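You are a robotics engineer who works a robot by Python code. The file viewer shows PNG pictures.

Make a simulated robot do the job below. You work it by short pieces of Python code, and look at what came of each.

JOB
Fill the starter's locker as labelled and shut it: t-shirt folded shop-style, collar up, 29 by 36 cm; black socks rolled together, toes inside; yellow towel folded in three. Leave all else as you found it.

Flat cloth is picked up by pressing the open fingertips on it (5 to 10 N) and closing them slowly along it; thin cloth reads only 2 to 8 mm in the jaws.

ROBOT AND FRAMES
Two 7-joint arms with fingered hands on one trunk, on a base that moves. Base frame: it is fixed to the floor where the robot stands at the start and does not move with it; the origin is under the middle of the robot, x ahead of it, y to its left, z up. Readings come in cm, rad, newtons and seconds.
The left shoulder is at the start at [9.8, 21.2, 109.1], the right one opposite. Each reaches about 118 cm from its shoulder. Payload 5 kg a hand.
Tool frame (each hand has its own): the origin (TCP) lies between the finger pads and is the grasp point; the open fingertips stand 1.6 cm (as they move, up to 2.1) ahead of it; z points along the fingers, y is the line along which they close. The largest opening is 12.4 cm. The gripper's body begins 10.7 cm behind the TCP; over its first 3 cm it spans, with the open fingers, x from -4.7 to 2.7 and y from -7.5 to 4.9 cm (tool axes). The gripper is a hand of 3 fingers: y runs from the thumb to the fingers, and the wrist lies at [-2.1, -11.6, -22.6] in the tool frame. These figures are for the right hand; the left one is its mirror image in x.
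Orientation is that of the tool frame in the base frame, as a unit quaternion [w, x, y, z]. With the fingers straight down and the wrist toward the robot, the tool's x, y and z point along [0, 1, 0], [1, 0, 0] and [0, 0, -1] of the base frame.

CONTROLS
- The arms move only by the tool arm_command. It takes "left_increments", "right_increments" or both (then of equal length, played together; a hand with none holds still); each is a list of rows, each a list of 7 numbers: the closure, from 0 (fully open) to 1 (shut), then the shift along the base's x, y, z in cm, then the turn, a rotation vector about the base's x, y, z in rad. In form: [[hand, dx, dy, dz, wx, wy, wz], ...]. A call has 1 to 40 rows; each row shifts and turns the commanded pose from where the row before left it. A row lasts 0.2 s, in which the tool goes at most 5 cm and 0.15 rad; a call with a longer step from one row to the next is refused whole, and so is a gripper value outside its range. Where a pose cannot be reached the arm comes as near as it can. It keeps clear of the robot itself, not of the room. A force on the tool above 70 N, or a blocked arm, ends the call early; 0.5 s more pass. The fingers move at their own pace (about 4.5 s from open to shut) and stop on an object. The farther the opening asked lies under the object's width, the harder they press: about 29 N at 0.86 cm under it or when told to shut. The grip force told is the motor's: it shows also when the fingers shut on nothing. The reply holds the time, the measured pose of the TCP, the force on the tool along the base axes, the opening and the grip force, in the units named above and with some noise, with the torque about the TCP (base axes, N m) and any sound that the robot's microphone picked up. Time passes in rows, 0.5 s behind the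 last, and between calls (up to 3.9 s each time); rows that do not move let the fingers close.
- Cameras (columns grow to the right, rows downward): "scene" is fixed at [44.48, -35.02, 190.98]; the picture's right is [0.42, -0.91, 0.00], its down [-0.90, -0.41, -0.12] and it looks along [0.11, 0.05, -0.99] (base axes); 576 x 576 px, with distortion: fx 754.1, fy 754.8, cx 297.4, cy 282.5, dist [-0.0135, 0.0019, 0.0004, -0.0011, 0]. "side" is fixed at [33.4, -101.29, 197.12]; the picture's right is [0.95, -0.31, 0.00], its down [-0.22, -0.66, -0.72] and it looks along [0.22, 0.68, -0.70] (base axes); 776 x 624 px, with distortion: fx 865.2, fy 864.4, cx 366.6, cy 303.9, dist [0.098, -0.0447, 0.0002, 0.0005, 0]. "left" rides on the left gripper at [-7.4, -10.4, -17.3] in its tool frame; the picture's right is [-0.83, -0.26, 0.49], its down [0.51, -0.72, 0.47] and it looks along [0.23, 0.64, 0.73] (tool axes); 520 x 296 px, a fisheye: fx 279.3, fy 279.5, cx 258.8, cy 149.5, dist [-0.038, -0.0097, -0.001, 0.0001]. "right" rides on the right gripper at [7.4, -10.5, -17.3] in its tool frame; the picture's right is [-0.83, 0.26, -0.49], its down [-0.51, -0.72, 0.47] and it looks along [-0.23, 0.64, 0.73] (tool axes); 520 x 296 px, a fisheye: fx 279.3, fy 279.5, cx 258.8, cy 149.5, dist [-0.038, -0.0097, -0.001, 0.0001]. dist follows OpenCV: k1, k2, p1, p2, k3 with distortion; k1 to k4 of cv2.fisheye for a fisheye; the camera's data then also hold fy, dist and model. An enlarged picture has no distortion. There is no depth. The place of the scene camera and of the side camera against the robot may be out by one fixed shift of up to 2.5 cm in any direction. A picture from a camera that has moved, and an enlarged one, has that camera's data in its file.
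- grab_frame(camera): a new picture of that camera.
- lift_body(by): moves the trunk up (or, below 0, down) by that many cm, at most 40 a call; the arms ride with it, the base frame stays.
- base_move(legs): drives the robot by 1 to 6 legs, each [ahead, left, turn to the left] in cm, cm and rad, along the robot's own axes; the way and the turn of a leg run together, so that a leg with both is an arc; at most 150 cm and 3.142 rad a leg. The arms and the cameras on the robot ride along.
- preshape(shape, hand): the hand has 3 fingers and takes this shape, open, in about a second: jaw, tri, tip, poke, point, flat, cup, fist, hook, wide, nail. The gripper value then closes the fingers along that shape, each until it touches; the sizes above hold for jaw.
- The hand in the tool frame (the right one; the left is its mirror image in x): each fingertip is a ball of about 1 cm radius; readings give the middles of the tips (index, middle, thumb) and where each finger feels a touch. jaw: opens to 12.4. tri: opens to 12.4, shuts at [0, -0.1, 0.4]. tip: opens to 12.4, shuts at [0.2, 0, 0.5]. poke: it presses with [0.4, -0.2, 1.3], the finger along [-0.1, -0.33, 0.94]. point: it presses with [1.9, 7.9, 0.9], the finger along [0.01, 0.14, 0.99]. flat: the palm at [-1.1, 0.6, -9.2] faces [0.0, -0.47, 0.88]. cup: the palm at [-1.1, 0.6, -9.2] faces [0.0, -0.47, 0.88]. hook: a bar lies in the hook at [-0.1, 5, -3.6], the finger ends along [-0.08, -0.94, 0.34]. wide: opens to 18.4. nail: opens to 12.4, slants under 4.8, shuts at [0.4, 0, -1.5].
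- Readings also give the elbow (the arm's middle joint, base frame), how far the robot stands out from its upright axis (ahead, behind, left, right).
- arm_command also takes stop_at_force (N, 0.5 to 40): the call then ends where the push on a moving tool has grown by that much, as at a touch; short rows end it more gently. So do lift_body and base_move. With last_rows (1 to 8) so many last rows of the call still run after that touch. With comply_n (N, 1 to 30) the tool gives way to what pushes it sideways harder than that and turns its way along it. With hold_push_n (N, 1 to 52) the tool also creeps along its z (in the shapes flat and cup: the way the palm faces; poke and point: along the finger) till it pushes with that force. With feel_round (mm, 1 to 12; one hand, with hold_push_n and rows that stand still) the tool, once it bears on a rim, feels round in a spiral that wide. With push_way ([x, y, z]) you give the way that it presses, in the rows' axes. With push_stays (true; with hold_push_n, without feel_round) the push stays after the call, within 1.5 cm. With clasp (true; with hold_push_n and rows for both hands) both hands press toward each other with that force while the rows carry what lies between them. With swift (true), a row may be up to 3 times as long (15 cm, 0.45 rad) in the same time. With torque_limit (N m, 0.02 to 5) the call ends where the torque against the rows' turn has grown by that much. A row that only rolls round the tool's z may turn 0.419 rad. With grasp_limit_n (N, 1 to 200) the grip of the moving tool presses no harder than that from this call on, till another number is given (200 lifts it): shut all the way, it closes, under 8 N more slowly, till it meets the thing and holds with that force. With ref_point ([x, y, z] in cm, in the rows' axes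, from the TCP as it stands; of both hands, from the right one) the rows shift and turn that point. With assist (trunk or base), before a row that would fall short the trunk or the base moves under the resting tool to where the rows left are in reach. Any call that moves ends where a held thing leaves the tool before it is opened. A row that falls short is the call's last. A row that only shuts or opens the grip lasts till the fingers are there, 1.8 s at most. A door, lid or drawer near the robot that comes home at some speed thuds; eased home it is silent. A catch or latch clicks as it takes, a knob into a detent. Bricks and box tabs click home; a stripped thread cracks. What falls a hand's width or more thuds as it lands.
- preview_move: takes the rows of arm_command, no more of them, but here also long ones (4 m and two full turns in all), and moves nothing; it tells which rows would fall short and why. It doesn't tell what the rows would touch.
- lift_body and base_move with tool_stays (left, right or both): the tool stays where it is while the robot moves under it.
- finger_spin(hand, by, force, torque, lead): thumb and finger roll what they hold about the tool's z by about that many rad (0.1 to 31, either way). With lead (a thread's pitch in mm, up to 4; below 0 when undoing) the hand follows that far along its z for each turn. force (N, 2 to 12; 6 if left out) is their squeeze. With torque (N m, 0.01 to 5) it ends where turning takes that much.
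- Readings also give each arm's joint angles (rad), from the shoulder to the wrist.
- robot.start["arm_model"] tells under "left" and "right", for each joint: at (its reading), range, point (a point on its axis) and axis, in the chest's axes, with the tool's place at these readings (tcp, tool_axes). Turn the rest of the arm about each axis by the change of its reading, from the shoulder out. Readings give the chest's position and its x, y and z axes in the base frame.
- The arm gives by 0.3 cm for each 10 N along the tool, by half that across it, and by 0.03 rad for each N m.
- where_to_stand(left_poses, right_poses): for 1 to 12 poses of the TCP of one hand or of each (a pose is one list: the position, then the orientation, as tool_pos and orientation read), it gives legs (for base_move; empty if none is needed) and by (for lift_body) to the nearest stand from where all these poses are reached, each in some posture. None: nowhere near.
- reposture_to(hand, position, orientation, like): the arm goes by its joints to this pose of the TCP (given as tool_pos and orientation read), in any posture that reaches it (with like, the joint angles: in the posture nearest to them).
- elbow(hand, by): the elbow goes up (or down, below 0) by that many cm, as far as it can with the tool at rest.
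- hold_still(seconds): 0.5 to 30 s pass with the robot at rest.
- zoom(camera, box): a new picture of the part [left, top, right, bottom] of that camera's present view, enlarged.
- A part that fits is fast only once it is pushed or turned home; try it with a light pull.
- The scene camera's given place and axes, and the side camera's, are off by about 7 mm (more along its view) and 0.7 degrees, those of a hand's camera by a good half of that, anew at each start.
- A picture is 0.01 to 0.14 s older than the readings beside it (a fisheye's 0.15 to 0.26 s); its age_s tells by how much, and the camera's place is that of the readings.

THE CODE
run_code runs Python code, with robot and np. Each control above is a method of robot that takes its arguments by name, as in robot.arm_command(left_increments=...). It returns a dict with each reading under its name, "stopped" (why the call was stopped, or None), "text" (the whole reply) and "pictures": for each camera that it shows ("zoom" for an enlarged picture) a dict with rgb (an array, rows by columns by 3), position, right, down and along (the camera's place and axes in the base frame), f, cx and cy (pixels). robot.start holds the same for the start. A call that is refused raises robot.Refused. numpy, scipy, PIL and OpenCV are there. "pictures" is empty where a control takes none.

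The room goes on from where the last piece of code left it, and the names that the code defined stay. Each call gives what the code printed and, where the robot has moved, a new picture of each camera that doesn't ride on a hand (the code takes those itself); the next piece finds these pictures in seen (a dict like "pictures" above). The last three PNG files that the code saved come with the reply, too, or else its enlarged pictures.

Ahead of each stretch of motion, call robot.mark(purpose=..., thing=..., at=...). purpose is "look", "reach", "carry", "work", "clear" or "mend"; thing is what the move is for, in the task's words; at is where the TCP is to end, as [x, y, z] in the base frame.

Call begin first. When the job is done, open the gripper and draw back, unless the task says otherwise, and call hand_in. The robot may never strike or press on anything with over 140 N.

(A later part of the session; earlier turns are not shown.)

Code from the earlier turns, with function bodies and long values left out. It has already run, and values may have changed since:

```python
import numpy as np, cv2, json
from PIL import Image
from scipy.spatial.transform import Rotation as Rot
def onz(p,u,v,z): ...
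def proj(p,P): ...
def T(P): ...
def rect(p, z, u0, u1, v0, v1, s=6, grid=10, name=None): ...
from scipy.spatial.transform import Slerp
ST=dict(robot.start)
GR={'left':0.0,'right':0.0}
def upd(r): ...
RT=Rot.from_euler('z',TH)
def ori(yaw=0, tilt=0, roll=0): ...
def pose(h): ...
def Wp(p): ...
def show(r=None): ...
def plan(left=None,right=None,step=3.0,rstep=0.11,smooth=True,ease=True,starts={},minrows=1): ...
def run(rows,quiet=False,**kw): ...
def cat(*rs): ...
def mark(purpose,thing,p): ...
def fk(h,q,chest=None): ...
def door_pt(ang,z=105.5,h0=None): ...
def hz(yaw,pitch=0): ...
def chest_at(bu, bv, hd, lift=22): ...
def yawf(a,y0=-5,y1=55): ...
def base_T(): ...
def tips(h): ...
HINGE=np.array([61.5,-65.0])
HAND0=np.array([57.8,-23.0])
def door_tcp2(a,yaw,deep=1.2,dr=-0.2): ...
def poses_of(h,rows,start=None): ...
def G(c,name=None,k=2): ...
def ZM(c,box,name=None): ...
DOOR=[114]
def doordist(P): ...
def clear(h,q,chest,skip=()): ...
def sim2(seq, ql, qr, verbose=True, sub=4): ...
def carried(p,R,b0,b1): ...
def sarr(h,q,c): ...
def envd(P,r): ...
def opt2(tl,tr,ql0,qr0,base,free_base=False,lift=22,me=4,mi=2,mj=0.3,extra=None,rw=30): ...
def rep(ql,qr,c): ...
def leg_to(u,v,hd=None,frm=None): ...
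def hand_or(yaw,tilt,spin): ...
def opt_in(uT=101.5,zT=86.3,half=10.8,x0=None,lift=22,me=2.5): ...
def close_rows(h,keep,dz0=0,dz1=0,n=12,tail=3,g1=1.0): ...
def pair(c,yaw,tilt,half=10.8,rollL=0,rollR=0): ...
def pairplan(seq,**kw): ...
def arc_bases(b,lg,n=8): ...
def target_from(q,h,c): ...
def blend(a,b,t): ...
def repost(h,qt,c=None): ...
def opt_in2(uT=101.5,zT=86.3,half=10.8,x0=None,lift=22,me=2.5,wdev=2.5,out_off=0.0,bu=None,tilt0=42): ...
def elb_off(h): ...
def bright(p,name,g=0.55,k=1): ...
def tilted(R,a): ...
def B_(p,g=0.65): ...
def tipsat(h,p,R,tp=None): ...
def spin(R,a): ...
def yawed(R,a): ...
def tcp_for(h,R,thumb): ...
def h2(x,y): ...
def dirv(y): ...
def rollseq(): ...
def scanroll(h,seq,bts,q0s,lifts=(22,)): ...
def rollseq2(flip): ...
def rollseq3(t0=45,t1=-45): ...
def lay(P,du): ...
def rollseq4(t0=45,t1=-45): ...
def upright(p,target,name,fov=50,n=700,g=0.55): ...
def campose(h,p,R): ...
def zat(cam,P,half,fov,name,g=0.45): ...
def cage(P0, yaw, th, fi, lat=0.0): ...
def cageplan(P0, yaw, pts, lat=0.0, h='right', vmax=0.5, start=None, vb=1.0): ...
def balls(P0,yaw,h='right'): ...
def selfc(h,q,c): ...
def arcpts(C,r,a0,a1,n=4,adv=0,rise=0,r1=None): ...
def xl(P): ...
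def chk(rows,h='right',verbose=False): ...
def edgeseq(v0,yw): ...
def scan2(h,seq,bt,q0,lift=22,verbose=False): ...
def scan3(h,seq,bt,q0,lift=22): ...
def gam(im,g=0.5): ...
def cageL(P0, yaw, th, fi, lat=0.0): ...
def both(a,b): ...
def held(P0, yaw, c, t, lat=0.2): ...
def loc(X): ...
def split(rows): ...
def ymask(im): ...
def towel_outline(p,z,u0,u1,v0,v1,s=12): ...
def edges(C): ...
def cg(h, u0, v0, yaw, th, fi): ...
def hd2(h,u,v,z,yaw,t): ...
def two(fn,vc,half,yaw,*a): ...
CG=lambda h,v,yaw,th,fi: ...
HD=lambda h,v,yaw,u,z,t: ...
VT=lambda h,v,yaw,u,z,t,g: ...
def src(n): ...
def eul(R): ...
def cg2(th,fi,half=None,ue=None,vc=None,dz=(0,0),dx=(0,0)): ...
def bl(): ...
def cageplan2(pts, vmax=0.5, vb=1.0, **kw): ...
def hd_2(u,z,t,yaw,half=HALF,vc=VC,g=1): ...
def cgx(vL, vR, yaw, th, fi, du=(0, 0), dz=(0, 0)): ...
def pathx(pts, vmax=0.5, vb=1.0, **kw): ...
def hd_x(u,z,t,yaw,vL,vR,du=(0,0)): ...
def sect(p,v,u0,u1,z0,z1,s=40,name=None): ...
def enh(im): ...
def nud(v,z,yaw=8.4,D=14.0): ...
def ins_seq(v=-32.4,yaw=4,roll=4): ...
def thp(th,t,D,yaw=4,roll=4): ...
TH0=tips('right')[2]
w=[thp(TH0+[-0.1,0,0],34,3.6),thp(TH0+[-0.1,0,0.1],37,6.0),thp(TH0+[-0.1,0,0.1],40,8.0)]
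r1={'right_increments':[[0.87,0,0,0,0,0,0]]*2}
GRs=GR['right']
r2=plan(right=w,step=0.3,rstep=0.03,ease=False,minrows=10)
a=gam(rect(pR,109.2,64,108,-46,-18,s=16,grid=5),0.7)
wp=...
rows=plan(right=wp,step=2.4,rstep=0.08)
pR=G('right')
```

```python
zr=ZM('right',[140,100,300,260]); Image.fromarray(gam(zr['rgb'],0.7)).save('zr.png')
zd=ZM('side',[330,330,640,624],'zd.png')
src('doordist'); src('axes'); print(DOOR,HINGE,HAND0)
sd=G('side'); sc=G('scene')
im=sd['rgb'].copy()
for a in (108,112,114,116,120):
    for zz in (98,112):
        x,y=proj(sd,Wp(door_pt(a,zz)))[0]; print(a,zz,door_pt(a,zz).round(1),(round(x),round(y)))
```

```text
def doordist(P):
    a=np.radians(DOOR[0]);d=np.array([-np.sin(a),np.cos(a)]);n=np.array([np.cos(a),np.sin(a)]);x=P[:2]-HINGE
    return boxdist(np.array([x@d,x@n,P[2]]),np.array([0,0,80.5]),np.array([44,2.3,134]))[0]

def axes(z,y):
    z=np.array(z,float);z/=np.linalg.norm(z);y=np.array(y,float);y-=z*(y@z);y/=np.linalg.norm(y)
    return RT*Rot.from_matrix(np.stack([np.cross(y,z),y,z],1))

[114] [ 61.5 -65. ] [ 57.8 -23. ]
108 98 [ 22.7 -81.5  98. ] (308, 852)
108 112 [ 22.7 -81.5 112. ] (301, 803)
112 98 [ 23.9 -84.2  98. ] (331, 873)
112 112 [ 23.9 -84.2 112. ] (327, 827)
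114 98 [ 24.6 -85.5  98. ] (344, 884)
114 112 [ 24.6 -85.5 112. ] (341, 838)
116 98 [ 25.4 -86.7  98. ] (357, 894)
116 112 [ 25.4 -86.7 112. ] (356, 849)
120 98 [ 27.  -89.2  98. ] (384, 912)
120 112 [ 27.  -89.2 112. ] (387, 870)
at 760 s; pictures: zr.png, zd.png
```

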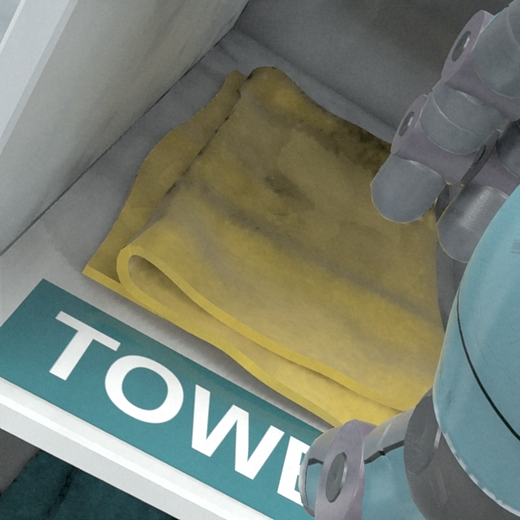

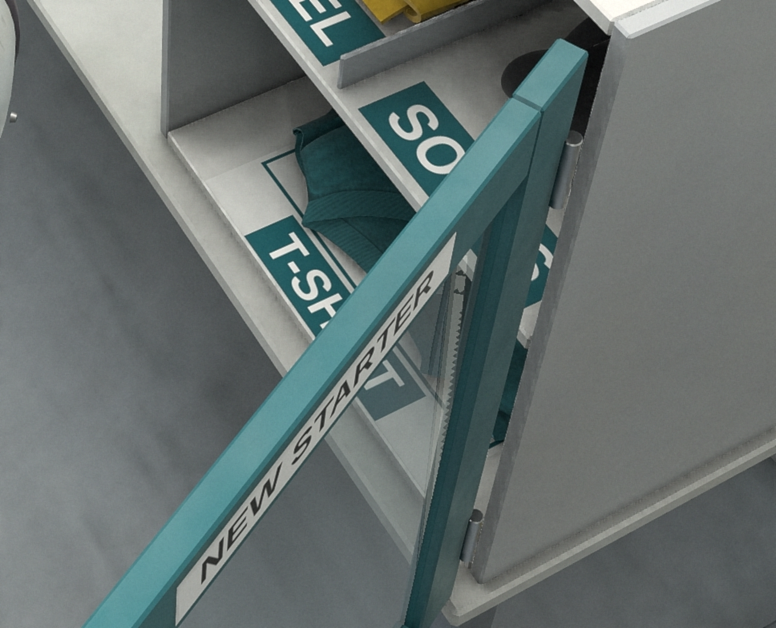

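```python
A=T(onz(zd,543,110,134)); Bq=T(onz(zd,146,627,134)); d=Bq-A; print(A.round(1),Bq.round(1),'angle',np.degrees(np.arctan2(-d[0],d[1])))
A=T(onz(sc,470,268,81.5)); Bq=T(onz(sc,533,575,81.5)); print('scene inner bottom',A.round(1),Bq.round(1))
qr=np.array(ST['right_joint angles']); ql=np.array(ST['left_joint angles'])
def door_seq(y0,y1,pitch=0):
    return [(a,door_tcp2(a,yawf(a,y0,y1),1.0,-0.3),hz(yawf(a,y0,y1),pitch)) for a in (114,105,95,85,75,65,55,45,35,25,15,7,0)]
def door_scan(bt,y0,y1,q0,pitch=0,verbose=False):
    S=door_seq(y0,y1,pitch); DOOR[0]=114
    a,p,R=S[0]; zdir=(RT.inv()*R).apply([0,0,1])
    c=chest_at(*bt,22); t0,R0_,_,_=fk('right',q0,c)
    pre=[(np.array([28,-50,110.])+[bt[0]+19,0,0],hz(-15,25)),(np.array([10,-78,105.]),hz(5,8)),(p-zdir*9,R)]
    res,q=scan2('right',pre,bt,q0,verbose=verbose); out=[res]
    tot=dict(err=0,m=9,j=0,env=9,selfc=9)
    for a,p,R in S:
        DOOR[0]=a; r_,q=scan2('right',[(p,R)],bt,q,verbose=verbose)
        tot['err']=max(tot['err'],r_['err']); tot['env']=min(tot['env'],r_['env']); tot['selfc']=min(tot['selfc'],r_['selfc'])
        if r_['m']<tot['m']: tot['m']=r_['m'];tot['j']=(r_['j'],a)
    DOOR[0]=114
    return res,tot
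for bt in((-18.8,-8.4,0.7),(-30,-8,0),(-30,0,0),(-36,-8,0),(-42,-8,0),(-42,-20,0),(-13.7,7.9,-10),(-25,3,-10),(-35,-10,-15)):
    print(bt,*door_scan(bt,0,55,qr))
```

```text
[ 57.5 -67.  134. ] [ 30.6 -79.7 134. ] angle 115.35028986478173
scene inner bottom [ 60.1 -63.4  81.5] [ 20.1 -81.8  81.5]
(-18.8, -8.4, 0.7) {'err': 19.5, 'm': 0.02, 'j': 4, 'env': 9, 'selfc': 3.0} {'err': 0.5, 'm': 0.02, 'j': (4, 45), 'env': 9, 'selfc': 3.6}
(-30, -8, 0) {'err': 15.1, 'm': 0.02, 'j': 4, 'env': 9, 'selfc': 2.5} {'err': 0, 'm': 0.19, 'j': (4, 45), 'env': 9, 'selfc': 3.2}
(-30, 0, 0) {'err': 13.6, 'm': 0.02, 'j': 4, 'env': 9, 'selfc': 1.5} {'err': 0, 'm': 0.26, 'j': (4, 45), 'env': 9, 'selfc': 1.9}
(-36, -8, 0) {'err': 15.1, 'm': 0.02, 'j': 4, 'env': 9, 'selfc': 0.6} {'err': 0, 'm': 0.3, 'j': (4, 45), 'env': 9, 'selfc': 0.8}
(-42, -8, 0) {'err': 15.1, 'm': 0.02, 'j': 4, 'env': 9, 'selfc': 0.3} {'err': 46.4, 'm': 0.02, 'j': (1, 25), 'env': 9, 'selfc': 0.5}
(-42, -20, 0) {'err': 13.6, 'm': 0.02, 'j': 4, 'env': 9, 'selfc': 3.2} {'err': 0, 'm': 0.05, 'j': (7, 0), 'env': 9, 'selfc': 4.3}
(-13.7, 7.9, -10) {'err': 5.1, 'm': 0.02, 'j': 7, 'env': 9, 'selfc': 0.9} {'err': 0, 'm': 0.13, 'j': (4, 35), 'env': 9, 'selfc': 1.5}
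(-25, 3, -10) {'err': 19.1, 'm': 0.02, 'j': 4, 'env': 9, 'selfc': 0.4} {'err': 0, 'm': 0.07, 'j': (1, 114), 'env': 9, 'selfc': -0.3}
(-35, -10, -15) {'err': 5.9, 'm': 0.02, 'j': 4, 'env': 9, 'selfc': 3.6} {'err': 0, 'm': 0.34, 'j': (2, 0), 'env': 9, 'selfc': 3.8}
at 760 s; pictures: none, as the robot has not moved
```

```python
DA=114.8
def tipclear(p,R,g):
    D=14.35-12.25*g; Rt=RT.inv()*R
    P=[p+Rt.apply(x) for x in([0.9,D/2,0.4],[-1.6,D/2,0.4],[0,-D/2,0.3],[0,D/2+2.2,-4],[0,-D/2-1.8,-4])]
    return round(min(doordist(x) for x in P)-1.1,1)
def approach(bt,y1=55):
    p=door_tcp2(DA,y1,1.0,-0.3);R=hz(y1);zd_=(RT.inv()*R).apply([0,0,1]);yd_=(RT.inv()*R).apply([0,1,0])
    return [(np.array([38,-48,110.]),Slerp([0,1],Rot.concatenate([ori(-15,35),hz(-15,10)]))(0.55),0.6),
            (np.array([23,-68,105.5]),hz(-14,3),0.68),(np.array([11.5,-83,104.5]),hz(12),0.68),(p-zd_*8+yd_*0.8,R,0.68)]
b0=(*base_T()[0],base_T()[1])
for bt in((-28,-6,0),(-30,-4,0),(-30,-8,-8),(-33,-8,-10),(-33,-12,-12),(-28,-4,-8)):
    DOOR[0]=DA
    res,q=scan2('right',[(a[0],a[1]) for a in approach(bt)],bt,qr)
    tot=dict(err=0,m=9,j=0,env=9,selfc=9)
    for a,p,R in door_seq(0,55):
        DOOR[0]=a; r_,q=scan2('right',[(p,R)],bt,q)
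        tot['err']=max(tot['err'],r_['err']); tot['env']=min(tot['env'],r_['env']); tot['selfc']=min(tot['selfc'],r_['selfc'])
        if r_['m']<tot['m']: tot['m']=r_['m'];tot['j']=(r_['j'],a)
    DOOR[0]=DA
    print(bt,res,tot)
print([tipclear(*a) for a in approach(None)])
```

```text
(-28, -6, 0) {'err': 18.3, 'm': 0.02, 'j': 7, 'env': 9, 'selfc': 1.5} {'err': 0, 'm': 0.17, 'j': (4, 45), 'env': 9, 'selfc': 2.0}
(-30, -4, 0) {'err': 18.2, 'm': 0.02, 'j': 7, 'env': 9, 'selfc': 1.6} {'err': 0, 'm': 0.22, 'j': (4, 45), 'env': 9, 'selfc': 2.0}
(-30, -8, -8) {'err': 0.0, 'm': 0.24, 'j': 1, 'env': 9, 'selfc': 0.0} {'err': 0, 'm': 0.24, 'j': (4, 45), 'env': 9, 'selfc': 0.6}
(-33, -8, -10) {'err': 0.0, 'm': 0.33, 'j': 4, 'env': 9, 'selfc': 3.4} {'err': 0, 'm': 0.31, 'j': (4, 45), 'env': 9, 'selfc': 3.5}
(-33, -12, -12) {'err': 0.0, 'm': 0.31, 'j': 4, 'env': 9, 'selfc': 3.6} {'err': 0, 'm': 0.29, 'j': (4, 55), 'env': 9, 'selfc': 3.8}
(-28, -4, -8) {'err': 0.0, 'm': 0.07, 'j': 1, 'env': 9, 'selfc': -0.2} {'err': 0, 'm': 0.23, 'j': (4, 45), 'env': 9, 'selfc': -0.0}
[np.float64(18.2), np.float64(7.4), np.float64(8.1), np.float64(5.8)]
at 760 s; pictures: none, as the robot has not moved
```

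```python
def full(bt,y0=0,y1=55,verbose=False):
    DOOR[0]=DA
    res,q=scan2('right',[(a[0],a[1]) for a in approach(bt,y1)],bt,qr,verbose=verbose)
    tot=dict(err=0,m=9,j=0,env=9,selfc=9)
    for a,p,R in door_seq(y0,y1):
        DOOR[0]=a; r_,q=scan2('right',[(p,R)],bt,q,verbose=verbose)
        tot['err']=max(tot['err'],r_['err']); tot['env']=min(tot['env'],r_['env']); tot['selfc']=min(tot['selfc'],r_['selfc'])
        if r_['m']<tot['m']: tot['m']=r_['m'];tot['j']=(r_['j'],a)
    DOOR[0]=DA
    return res,tot
for bt in((-21,2,-10),(-21,2,-18),(-21,6,-15),(-21,6,-22),(-21,-2,-20),(-18,8,-20),(-21,10,-25)):
    print(bt,*full(bt))
full((-21,4,-18),verbose=True)
```

```text
(-21, 2, -10) {'err': 17.5, 'm': 0.02, 'j': 7, 'env': 9, 'selfc': 1.7} {'err': 0, 'm': 0.19, 'j': (4, 45), 'env': 9, 'selfc': 2.0}
(-21, 2, -18) {'err': 0.0, 'm': 0.2, 'j': 7, 'env': 9, 'selfc': 2.8} {'err': 0, 'm': 0.24, 'j': (4, 45), 'env': 9, 'selfc': 2.9}
(-21, 6, -15) {'err': 29.3, 'm': 0.02, 'j': 1, 'env': 9, 'selfc': 0.4} {'err': 29.1, 'm': 0.02, 'j': (1, 114), 'env': 9, 'selfc': -0.8}
(-21, 6, -22) {'err': 4.5, 'm': 0.12, 'j': 7, 'env': 9, 'selfc': 3.2} {'err': 0, 'm': 0.26, 'j': (7, 114), 'env': 9, 'selfc': 2.9}
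(-21, -2, -20) {'err': 0.0, 'm': 0.22, 'j': 4, 'env': 9, 'selfc': 3.0} {'err': 0, 'm': 0.21, 'j': (4, 45), 'env': 9, 'selfc': 3.1}
(-18, 8, -20) {'err': 6.3, 'm': 0.07, 'j': 7, 'env': 9, 'selfc': 3.3} {'err': 0, 'm': 0.22, 'j': (7, 114), 'env': 9, 'selfc': 2.8}
(-21, 10, -25) {'err': 8.0, 'm': 0.02, 'j': 4, 'env': 9, 'selfc': 2.7} {'err': 184.5, 'm': 0.02, 'j': (4, 114), 'env': 9, 'selfc': 2.6}
[ 38. -48. 110.] [ 1.26  1.21 -1.27  2.25 -0.3  -1.3   2.45] [-20. -64. 120.] {} 9.0
[ 23.  -68.  105.5] [ 0.16  0.38  0.35  2.14 -0.36 -0.7   2.26] [-33. -34.  87.] {} 9.0
[ 11.5 -83.  104.5] [-0.35  0.95  0.6   1.7   0.38  0.15  2.26] [-49. -51. 109.] {} 6.4
[ 21.83 -92.02 104.5 ] [ 1.35  0.95 -0.78  0.05 -0.34  1.6   2.85] [ -9. -61. 117.] {} 2.6
[ 25.47 -84.5  104.5 ] [ 2.82 -0.38 -1.82  0.05 -1.41  1.99 -2.12] [ 10.  -6. 164.] {} 7.6
[ 22.75 -78.53 104.5 ] [ 1.1  -0.38 -1.59  0.05 -1.46  1.99 -2.98] [ 12.  -7. 100.] {} 4.3
[ 20.87 -71.5  104.5 ] [ 1.68 -0.38 -1.67  0.05 -1.67  1.36 -2.98] [ 24. -11. 121.] {} 5.4
[ 20.25 -64.24 104.5 ] [ 2.54 -0.38 -1.82  0.05 -1.85  1.5  -2.98] [ 18.  -9. 156.] {} 5.2
[ 20.91 -57.   104.5 ] [ 2.95 -0.38 -1.38  0.05 -1.4   1.71 -2.98] [  4.  -4. 168.] {} 4.8
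[ 22.85 -49.99 104.5 ] [ 2.95 -0.38 -1.48  0.05 -1.55  1.63 -2.98] [  5.  -4. 168.] {} 4.9
[ 25.97 -43.43 104.5 ] [ 2.95 -0.38 -1.41  0.05 -1.54  1.65 -2.98] [  4.  -4. 168.] {} 4.9
[ 30.24 -37.55 104.5 ] [ 2.95 -0.38 -1.3   0.05 -1.53  1.68 -2.98] [  4.  -4. 169.] {} 4.8
[ 35.46 -32.5  104.5 ] [ 2.95 -0.38 -1.13  0.05 -1.52  1.72 -2.98] [  4.  -4. 169.] {} 4.8
[ 41.49 -28.43 104.5 ] [ 2.95 -0.38 -0.92  0.05 -1.5   1.77 -2.98] [  3.  -5. 169.] {} 4.7
[ 48.13 -25.47 104.5 ] [ 2.95 -0.38 -0.66  0.05 -1.49  1.81 -2.98] [  2.  -5. 170.] {} 4.6
[ 53.76 -23.97 104.5 ] [ 2.95 -0.38 -0.39  0.05 -1.49  1.84 -2.98] [  2.  -6. 171.] {} 4.5
[ 58.82 -23.3  104.5 ] [ 2.95 -0.38 -0.14  0.05 -1.49  1.85 -2.98] [  2.  -6. 171.] {} 4.5
at 760 s; pictures: none, as the robot has not moved
```

```python
def yw(a): return np.interp(a,[0,15,35,55,80,115],[5,20,42,50,54,56])
def pit(a): return np.interp(a,[0,25,45,70,100,115],[0,-6,-10,-8,-2,0])
ZH=103.5
def dpose(a,deep=1.0,dr=-0.3):
    p=door_tcp2(a,yw(a),deep,dr); p[2]=ZH; return p,hz(yw(a),pit(a))
def appr():
    p,R=dpose(DA);zd_=(RT.inv()*R).apply([0,0,1]);yd_=(RT.inv()*R).apply([0,1,0])
    R0_=pose('right')[1]; R2=hz(-10,0); sl=Slerp([0,1],Rot.concatenate([R0_,R2]))
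    return [(np.array([56,-38,114.5]),sl(0.15),0.55),(np.array([43,-52,106.]),sl(0.55),0.62),(np.array([26,-68,102.]),sl(1.0),0.68),(np.array([11.5,-82.5,103.]),hz(18),0.68),(p-zd_*8+yd_*0.8,R,0.68)]
Aw=appr(); print([tipclear(*a) for a in Aw])
def longrows(wps,g=0.68):
    p,R=pose('right');rows=[]
    for w in wps:
        rows.append([g,*map(float,Wp(w[0]-p)),*map(float,(w[1]*R.inv()).as_rotvec())]);p,R=w[0],w[1]
    return rows
Dw=[dpose(a) for a in (DA,105,95,85,75,65,55,45,35,25,15,7,0)]
pv=robot.preview_move(right_increments=longrows(Aw+Dw)); print(pv['text'][:900]); print([k for k in pv])
bt=(*base_T()[0],base_T()[1]); DOOR[0]=DA
print(scan2('right',[(a[0],a[1]) for a in Aw]+[Dw[0]],bt,qr,verbose=True)[0])
```

```text
[np.float64(21.6), np.float64(12.4), np.float64(6.1), np.float64(7.6), np.float64(5.9)]
every row is in reach
right fingertips at the last pose, as now bent (base frame): [[63.5, -16.4, 104.3], [63.6, -16.5, 101.8], [61.3, -8.6, 103.5]]
['stopped', 'text', 'every row is in reach', 'right fingertips at the last pose, as now bent (base frame)', 'pictures']
[ 56.  -38.  114.5] [ 1.81  1.28 -1.6   2.2   0.19 -0.96  1.69] [  4. -74. 129.] {} 9.6
[ 43. -52. 106.] [ 1.28  1.53 -1.58  2.32 -0.62 -1.28  2.85] [ -9. -77. 128.] {} 7.8
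[ 26. -68. 102.] [ 2.48  2.11 -2.55  2.37 -0.79 -1.44  2.98] [-31. -72. 116.] {} 7.2
[ 11.5 -82.5 103. ] [ 2.28  2.55 -2.23  1.95  0.63  0.31  2.01] [-48. -59. 115.] {} 5.6
[ 21.93 -92.08 103.5 ] [ 1.35  1.73 -2.03  1.13  0.93  1.36  2.3 ] [-17. -77. 132.] {} 0.2
[ 25.75 -85.   103.5 ] [ 1.35  1.78 -1.94  1.37  0.91  1.18  2.19] [-19. -77. 134.] {} 1.1
{'err': 23.5, 'm': 0.02, 'j': 7, 'env': 9, 'selfc': 0.2}
at 760 s; pictures: scene, side
```

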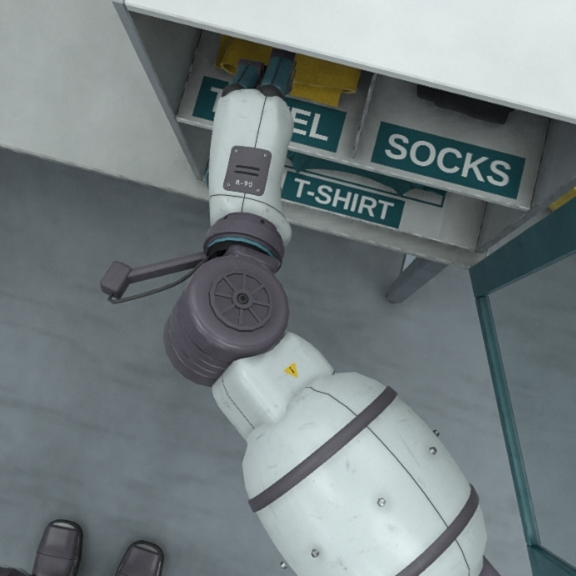

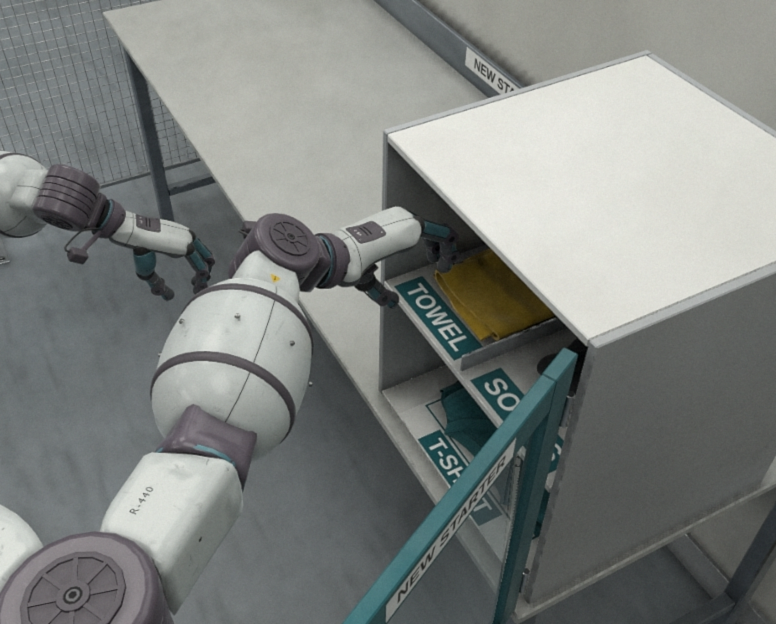

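```python
def appr2():
    p,R=dpose(DA);zd_=(RT.inv()*R).apply([0,0,1]);yd_=(RT.inv()*R).apply([0,1,0])
    mix=lambda A,B,f: Slerp([0,1],Rot.concatenate([A,B]))(f)
    return [(np.array([56.5,-38,114.5]),ori(-5,30),0.55),(np.array([44,-53,106.5]),mix(ori(-22,36),hz(-10),0.12),0.62),
            (np.array([27,-69,102.5]),mix(ori(-30,50),hz(-10),0.42),0.68),(np.array([11.5,-83,103.]),mix(ori(-20,60),hz(18),0.82),0.68),
            (np.array([13.0,-91.5,103.5]),hz(42),0.68),(p-zd_*7+yd_*0.8,R,0.68)]
Aw=appr2(); print([tipclear(*a) for a in Aw]); print([a[0].round(1) for a in Aw])
print(scan2('right',[(a[0],a[1]) for a in Aw]+[Dw[0]],bt,qr,verbose=True)[0])
rows=plan(right=Aw,step=3.6,rstep=0.125)
print(len(rows['right_increments']))
gs=[x[0] for x in rows['right_increments']]
print('min tip clearance',min(tipclear(p_,R_,g_) for (p_,R_),g_ in zip(poses_of('right',rows),gs)))
chk(rows)
pv=robot.preview_move(right_increments=longrows(Aw+Dw)); print(pv['text'][:300])
if len(rows['right_increments'])<=40: print(robot.preview_move(**rows)['text'][:300])
```

```text
[np.float64(21.9), np.float64(11.4), np.float64(4.3), np.float64(7.6), np.float64(10.7), np.float64(4.9)]
[array([ 56.5, -38. , 114.5]), array([ 44. , -53. , 106.5]), array([ 27. , -69. , 102.5]), array([ 11.5, -83. , 103. ]), array([ 13. , -91.5, 103.5]), array([ 22.5, -91.3, 103.5])]
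[ 56.5 -38.  114.5] [ 1.92  1.21 -1.65  2.17  0.39 -1.08  1.42] [  7. -73. 131.] {} 9.5
[ 44.  -53.  106.5] [ 1.67  1.53 -1.74  2.37 -0.16 -1.25  1.98] [ -8. -77. 129.] {} 9.7
[ 27.  -69.  102.5] [ 1.57  1.86 -2.12  2.33 -0.81 -1.39  2.92] [-23. -76. 133.] {} 7.5
[ 11.5 -83.  103. ] [ 2.35  2.55 -2.18  1.96  0.37  0.27  1.96] [-47. -59. 113.] {} 5.8
[ 13.  -91.5 103.5] [ 1.83  2.07 -2.26  1.41  0.76  1.05  2.25] [-34. -73. 131.] {} 2.0
[ 22.49 -91.25 103.5 ] [ 1.3   1.73 -1.98  1.16  0.94  1.34  2.28] [-17. -77. 133.] {} 0.2
[ 25.75 -85.   103.5 ] [ 1.32  1.78 -1.91  1.37  0.93  1.18  2.18] [-19. -77. 134.] {} 1.0
{'err': 8.7, 'm': 0.02, 'j': 2, 'env': 9, 'selfc': 0.2}
29
min tip clearance 2.0
29 rows {'err': 16.4, 'inter': 33.6, 'env': 3.2, 'margin': 0.02, 'selfc': -1.4}
right hand would fall short: row 17 (row 17: the arm would meet the robot's body; short by 7.0 cm and 0.192 rad; another posture of the arm reaches the last pose; with assist the robot looks for a place from which the rows are in reach)
right fingertips at the last pose, as now bent (base frame): [[
right hand would fall short: row 19, 20, 21, 22, 23, 24, 25 (row 19: joint 2, 7 at its end (1 is at the shoulder); short by 3.2 cm and 0.087 rad; another posture of the arm reaches the last pose; with assist the robot looks for a place from which the rows are in reach)
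right fingertips at the last p
at 760 s; pictures: scene, side
```

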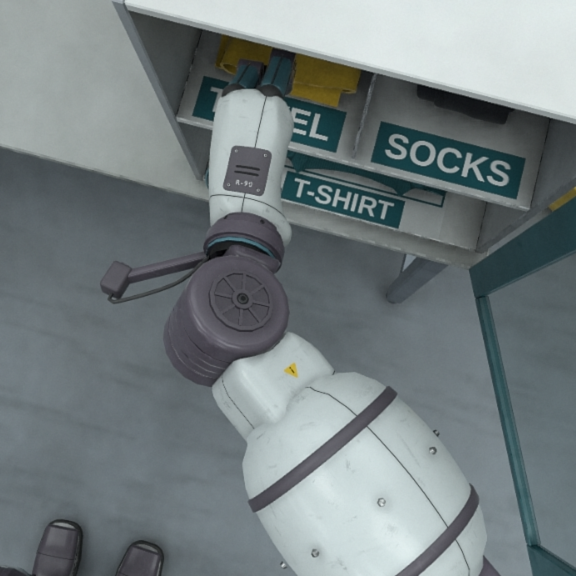

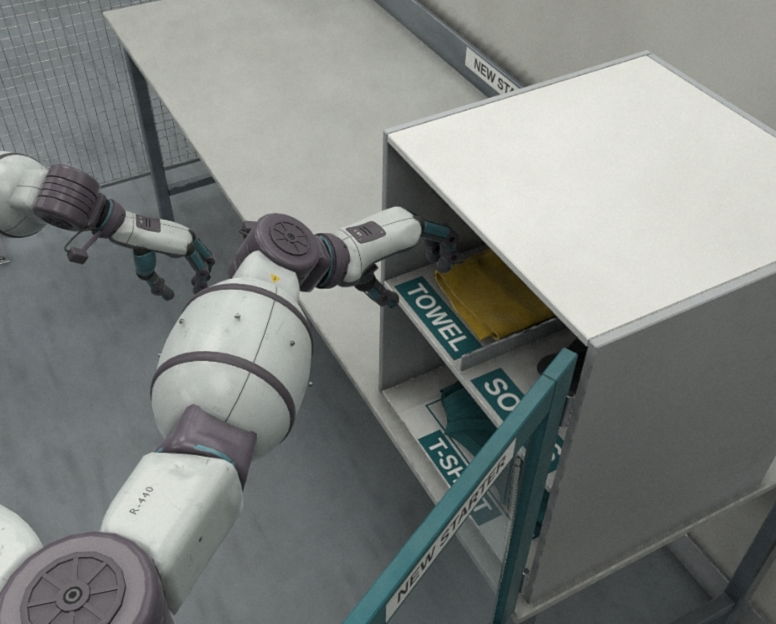

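```python
print({k:robot.start[k] for k in('left_tool_pos','left_orientation','right_tool_pos','left_joint angles')})
b0=(*base_T()[0],base_T()[1])
mix=lambda A,B,f: Slerp([0,1],Rot.concatenate([A,B]))(f)
def yw(a): return np.interp(a,[0,15,35,55,80,115],[0,13,32,43,50,54])
def pit(a): return np.interp(a,[0,25,45,70,100,115],[0,-3,-5,-4,-1,0])
ZH=104.0
def appr3(Rs):
    p,R=dpose(DA);zd_=(RT.inv()*R).apply([0,0,1]);yd_=(RT.inv()*R).apply([0,1,0])
    return [(np.array([36,-60,110.5]),mix(Rs,hz(-12),0.4),0.58),(np.array([23,-70,105.5]),mix(Rs,hz(-8),0.82),0.66),(np.array([12,-82.5,104.]),hz(16),0.68),
            (np.array([13.5,-90.5,104.]),hz(41),0.68),(p-zd_*7+yd_*0.8,R,0.68)]
Dw=[dpose(a) for a in (DA,105,95,85,75,65,55,45,35,25,15,7,0)]
def test(b1,verbose=False):
    ps,Rs=carried(*pose('right'),b0,b1); pl,Rl=carried(*pose('left'),b0,b1)
    Aw=appr3(Rs)
    LP=carried(np.array([36,32,88.]),ori(0,5),(-20,0,0),b1)
    rr=plan(left=[(pl+(LP[0]-pl)*f,mix(Rl,LP[1],f),0.75) for f in(0.25,0.5,0.75,0.95,1.0)],right=Aw,starts={'right':(ps,Rs),'left':(pl,Rl)},step=3.8,rstep=0.13)
    PR=poses_of('right',rr,(ps,Rs)); PL=poses_of('left',rr,(pl,Rl))
    c=chest_at(*b1,22); DOOR[0]=DA
    res,ql_,qr_=sim2([(c,l,r_) for l,r_ in zip(PL,PR)],ql,qr,verbose=False); sc_=selfc('right',qr_,c)
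    tc=min(tipclear(p_,R_,x[0]) for (p_,R_),x in zip(PR,rr['right_increments']))
    tot=[]
    for a,w in zip((DA,105,95,85,75,65,55,45,35,25,15,7,0),Dw):
        DOOR[0]=a; r2,ql_,qr_=sim2([(c,LP,w)],ql_,qr_,verbose=verbose); tot.append((r2['err'],r2['margin'],r2['inter'],selfc('right',qr_,c)))
    DOOR[0]=DA; tot=np.array(tot)
    # real preview, mapped to the present stance
    idx=list(range(0,len(PR),1)); seqR=[carried(*PR[i],b1,b0) for i in idx]+[carried(*w,b1,b0) for w in Dw]; seqL=[carried(*PL[i],b1,b0) for i in idx]+[carried(*LP,b1,b0)]*len(Dw)
    def lr(h,seq):
        p,R=pose(h);o=[]
        for w in seq: o.append([0.7,*map(float,Wp(w[0]-p)),*map(float,(w[1]*R.inv()).as_rotvec())]);p,R=w
        return o
    txt=robot.preview_move(right_increments=lr('right',seqR),left_increments=lr('left',seqL))['text'].split('\n')[0][:230] if len(seqR)<=40 else 'long'
    print(b1,len(PR),res,'selfc',sc_,'tip',tc,'| door',tot[:,0].max(),tot[:,1].min(),tot[:,2].min(),tot[:,3].min(),'|',txt)
    return rr
for b1 in((-21,-2,-20),(-21,-4,-25),(-21,0,-22),(-24,-4,-20),(-21,-6,-28)): test(b1)
```

```text
{'left_tool_pos': [59.79, -6.37, 129.27], 'left_orientation': [0.001, 0.708, 0.706, 0.002], 'right_tool_pos': [42.87, -55.75, 128.98], 'left_joint angles': [2.773, 0.4, -1.25, 1.803, 1.571, -1.873, 1.391]}
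(-21, -2, -20) 23 {'err': np.float64(1.0), 'inter': 35.5, 'env': 99, 'margin': np.float64(0.02)} selfc -0.4 tip 3.1 | door 45.0 0.02 26.3 -0.9 | every row is in reach
(-21, -4, -25) 23 {'err': np.float64(0.0), 'inter': 34.1, 'env': 99, 'margin': np.float64(0.21)} selfc 2.6 tip 3.1 | door 0.0 0.24 5.8 2.8 | every row is in reach
(-21, 0, -22) 23 {'err': np.float64(0.0), 'inter': 35.5, 'env': 99, 'margin': np.float64(0.21)} selfc 2.4 tip 3.1 | door 0.0 0.24 11.7 2.5 | every row is in reach
(-24, -4, -20) 23 {'err': np.float64(0.0), 'inter': 35.3, 'env': 99, 'margin': np.float64(0.21)} selfc 2.8 tip 3.1 | door 0.0 0.24 10.2 3.0 | every row is in reach
(-21, -6, -28) 23 {'err': np.float64(0.0), 'inter': 29.9, 'env': 99, 'margin': np.float64(0.21)} selfc 2.6 tip 2.1 | door 0.0 0.24 1.4 2.9 | every row is in reach
at 760 s; pictures: scene, side
```

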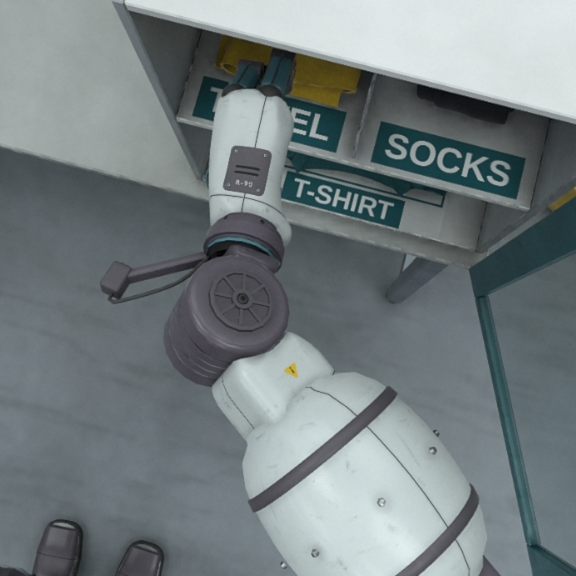

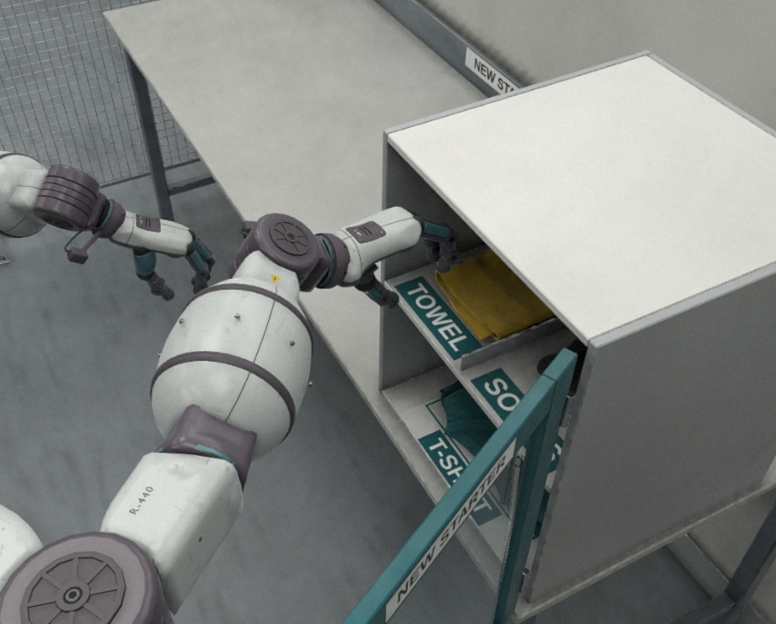

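```python
B3=(-21,0,-22); lg=leg_to(*B3); print(lg)
p0,R0h=pose('right'); ok=True
for b in arc_bases(b0,lg,8):
    c=chest_at(*b,22); pp,RR=carried(p0,R0h,b0,b)
    print(np.round(b,1),pp.round(1),clear('right',qr,c),clear('left',ql,c),tipclear(pp,RR,0.5))
mark('reach','locker door',dpose(DA)[0])
r=upd(robot.base_move(legs=[lg])); show(r); print(base_T())
pR=G('right'); Image.fromarray(gam(cv2.resize(pR['rgb'],None,fx=2,fy=2,interpolation=cv2.INTER_CUBIC),0.7)).save('R.png')
zs,_=zat('side',np.array([74,-42,100]),130,26,'sz.png',g=0.6)
zc=ZM('scene',[150,10,560,270],'sc.png')
```

```text
[-3.743536389915482, 7.883680097679021, -0.39643951023931956]
[-19.2  -7.4  -2.1] [ 60.2 -36.  117.3] {} {} 24.5
[-19.7  -6.4  -5. ] [ 58.3 -38.9 117.3] {} {} 21.2
[-20.   -5.3  -7.8] [ 56.2 -41.7 117.3] {} {} 18.2
[-20.3  -4.3 -10.6] [ 54.  -44.4 117.3] {} {} 15.6
[-20.6  -3.2 -13.5] [ 51.7 -47.  117.3] {} {} 13.6
[-20.8  -2.2 -16.3] [ 49.3 -49.4 117.3] {} {} 12.3
[-20.9  -1.1 -19.2] [ 46.7 -51.7 117.3] {} {} 11.1
[-21.   0. -22.] [ 44.  -53.9 117.3] {} {} 10.2
t 761.4 stopped: None | base [-20.76, -3.55, -0.214] trunk [-49.8, 6.5]
 left: p [39.32 -8.38 91.49] y [ 0.79 -0.6   0.14] z [ 0.11 -0.08 -0.99] F [-0.2 -0.3 -0.6] w 3.17 gf 0.1 elb [ 18.  44. 100.] q [ 0.71  0.83 -0.65  2.29  0.41 -1.29  0.72]
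 right: p [ 44.07 -53.95 117.22] y [ 0.83 -0.29  0.47] z [ 0.45 -0.15 -0.88] F [0.2 0.4 1.3] w 6.08 gf 0.1 elb [-16. -69. 133.] q [ 1.98  1.09 -1.64  2.01  0.55 -0.94  1.26]
(array([-21.06,   0.11]), np.float64(-22.261296815799618))
at 761 s; pictures: scene, side, R.png, sz.png, sc.png
```

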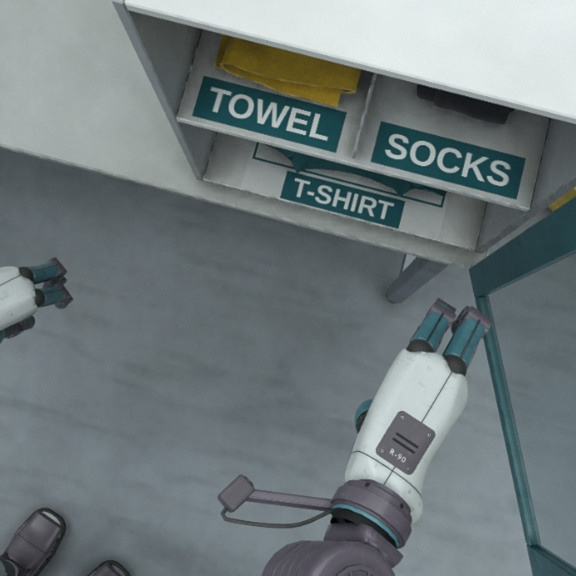

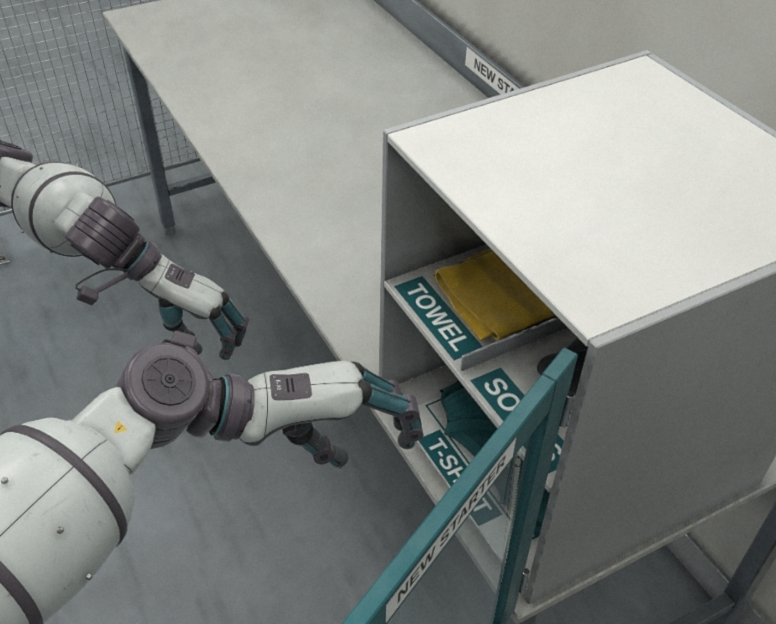

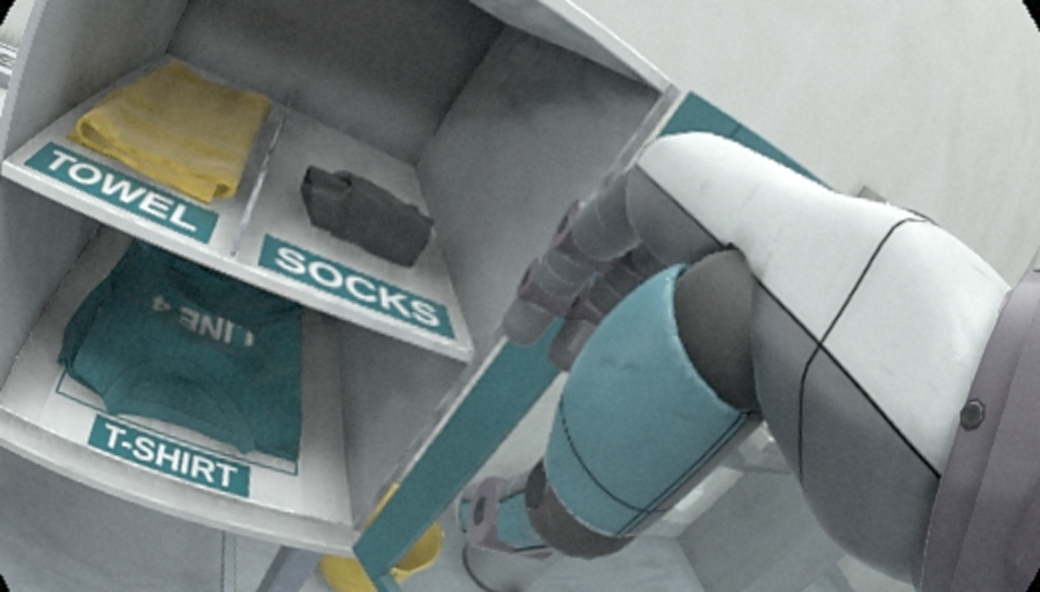

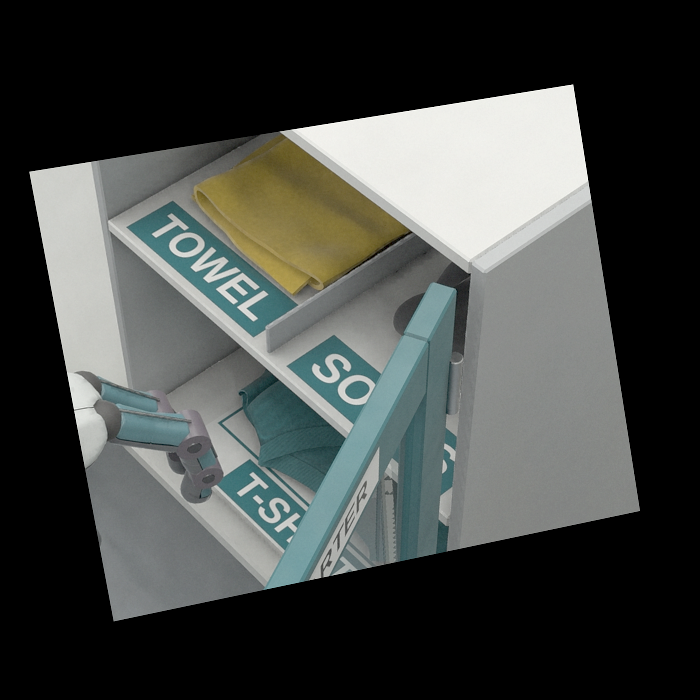

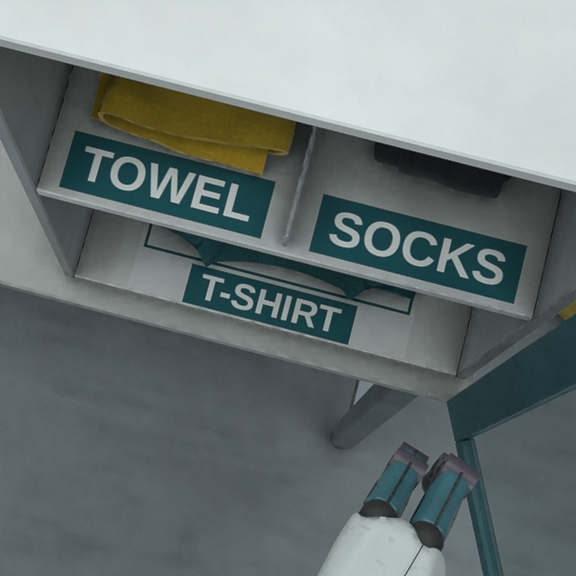

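```python
z1=ZM('right',[20,15,150,125]); Image.fromarray(gam(z1['rgb'],0.7)).save('z1.png')
z2=ZM('right',[10,60,240,260]); Image.fromarray(gam(z2['rgb'],0.65)).save('z2.png')
Image.fromarray(gam(rect(z1,109.2,64,106,-46,-18,s=16,grid=5),0.7)).save('r.png')
C=towel_outline(z1,109.2,64,106,-46,-18); rc=cv2.minAreaRect(C.astype(np.float32)); print(rc, edges(C))
```

```text
((86.66666412353516, -33.45833206176758), (14.249998092651367, 20.5), 90.0) {'near-right': array([ 78., -40.]), 'near-left': array([ 77.6, -26.7]), 'far-left': array([ 95.6, -26.8]), 'far-right': array([ 96.6, -39.7])}
at 761 s; pictures: z1.png, z2.png, r.png
```

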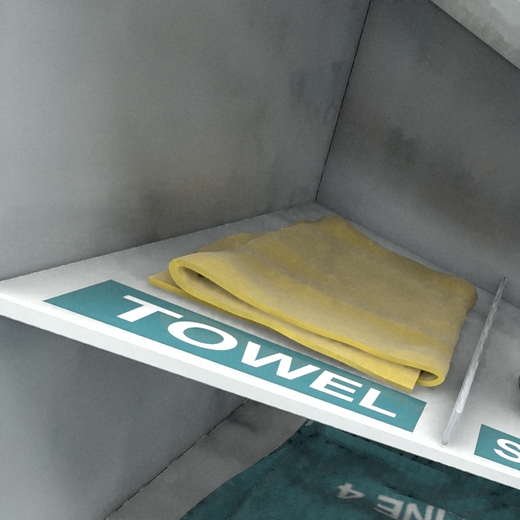

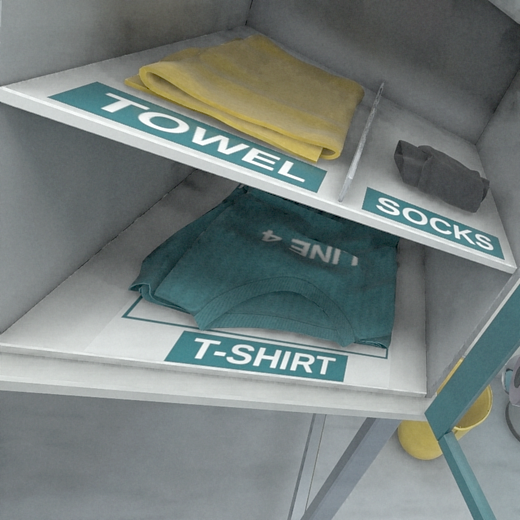

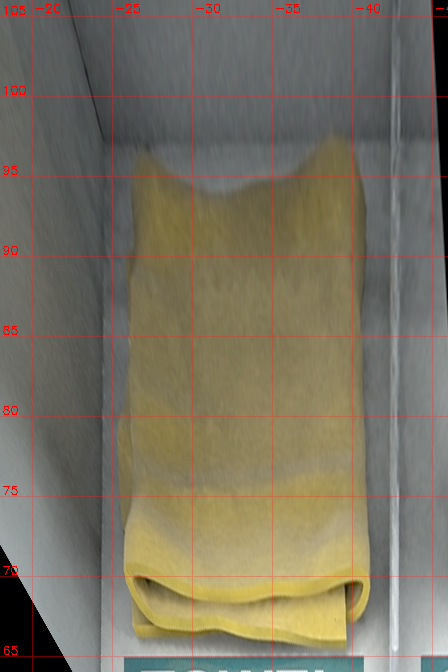

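```python
b1=(*base_T()[0],base_T()[1])
ps,Rs=pose('right'); pl,Rl=pose('left')
Aw=appr3(Rs)
Aw[1]=(np.array([22,-69,105.5]),Aw[1][1],0.66); Aw[2]=(np.array([11.5,-82.0,104.]),Aw[2][1],0.68)
LP=carried(np.array([36,32,88.]),ori(0,5),(-20,0,0),b1); print(LP[0])
rows=plan(left=[(pl+(LP[0]-pl)*f,mix(Rl,LP[1],f),0.75) for f in(0.25,0.5,0.75,0.95,1.0)],right=Aw,step=3.6,rstep=0.125)
print('tip',min(tipclear(p_,R_,x[0]) for (p_,R_),x in zip(poses_of('right',rows),rows['right_increments'])))
chk(rows,verbose=True)
pv=robot.preview_move(**rows); print(pv['text'].split('\n')[0][:300])
```

```text
[42.89  8.51 88.  ]
tip 4.4
24 rows {'err': 0, 'inter': 35.5, 'env': 99, 'margin': 0.21, 'selfc': 2.3}
   left [42.89  8.51 88.  ] q [ 0.41  1.14 -0.43  2.28  0.45 -1.12  0.94] elb [ 12.  56. 110.] wr [ 31.2  15.6 109.5] m0.23 j4 {}
   right [ 22.31 -91.15 104.  ] q [ 1.54  1.13 -1.85  0.65  0.58  1.3   2.63] elb [-20. -68. 121.] wr [  -0.3 -102.6  101.9] m0.38 j7 {}
   inter (47.4, 'upper', 'upper')
every row is in reach
at 761 s; pictures: scene, side
```

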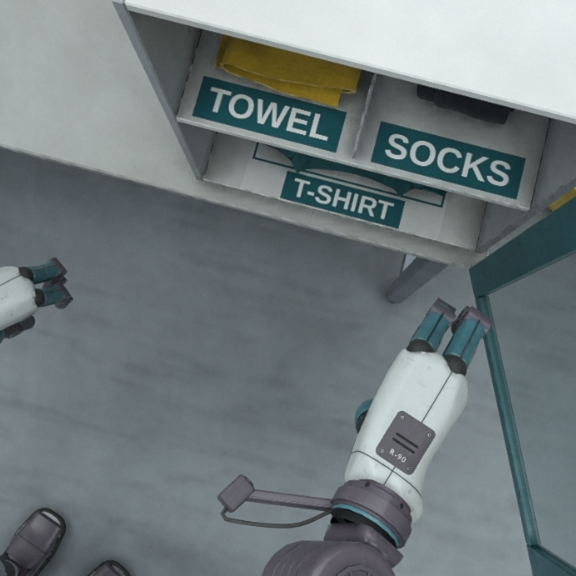

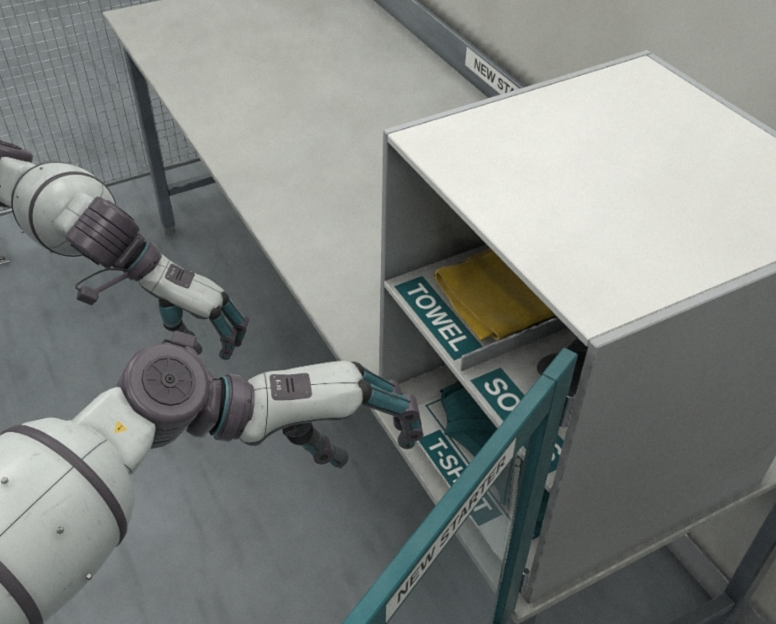

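```python
r=run(rows)
pR=G('right')
im=cv2.resize(pR['rgb'],None,fx=2,fy=2,interpolation=cv2.INTER_CUBIC)
for zz in np.arange(98,113,2):
    x,y=proj(pR,Wp(door_pt(DA,zz)))[0]; cv2.circle(im,(int(2*x),int(2*y)),2,(255,0,0),-1)
Image.fromarray(im).save('R.png')
```

```text
t 769.5 stopped: None | base [-20.77, -3.51, -0.214] trunk [-49.8, 6.5]
 left: p [42.78  8.54 88.  ] y [ 0.92 -0.38  0.09] z [ 0.08 -0.03 -1.  ] F [-0.2 -0.2 -0.4] w 3.17 gf 0.0 elb [ 12.  56. 110.] q [ 0.4   1.13 -0.42  2.28  0.44 -1.12  0.93]
 right: p [ 22.31 -91.03 104.04] y [ 0.81 -0.59 -0.  ] z [0.59 0.81 0.01] F [-0.8  2.2  2.2] w 4.14 gf 0.1 elb [-22. -65. 112.] q [ 1.    1.02 -0.5   0.65 -0.37  1.26  2.93]
at 769 s; pictures: scene, side, R.png
```

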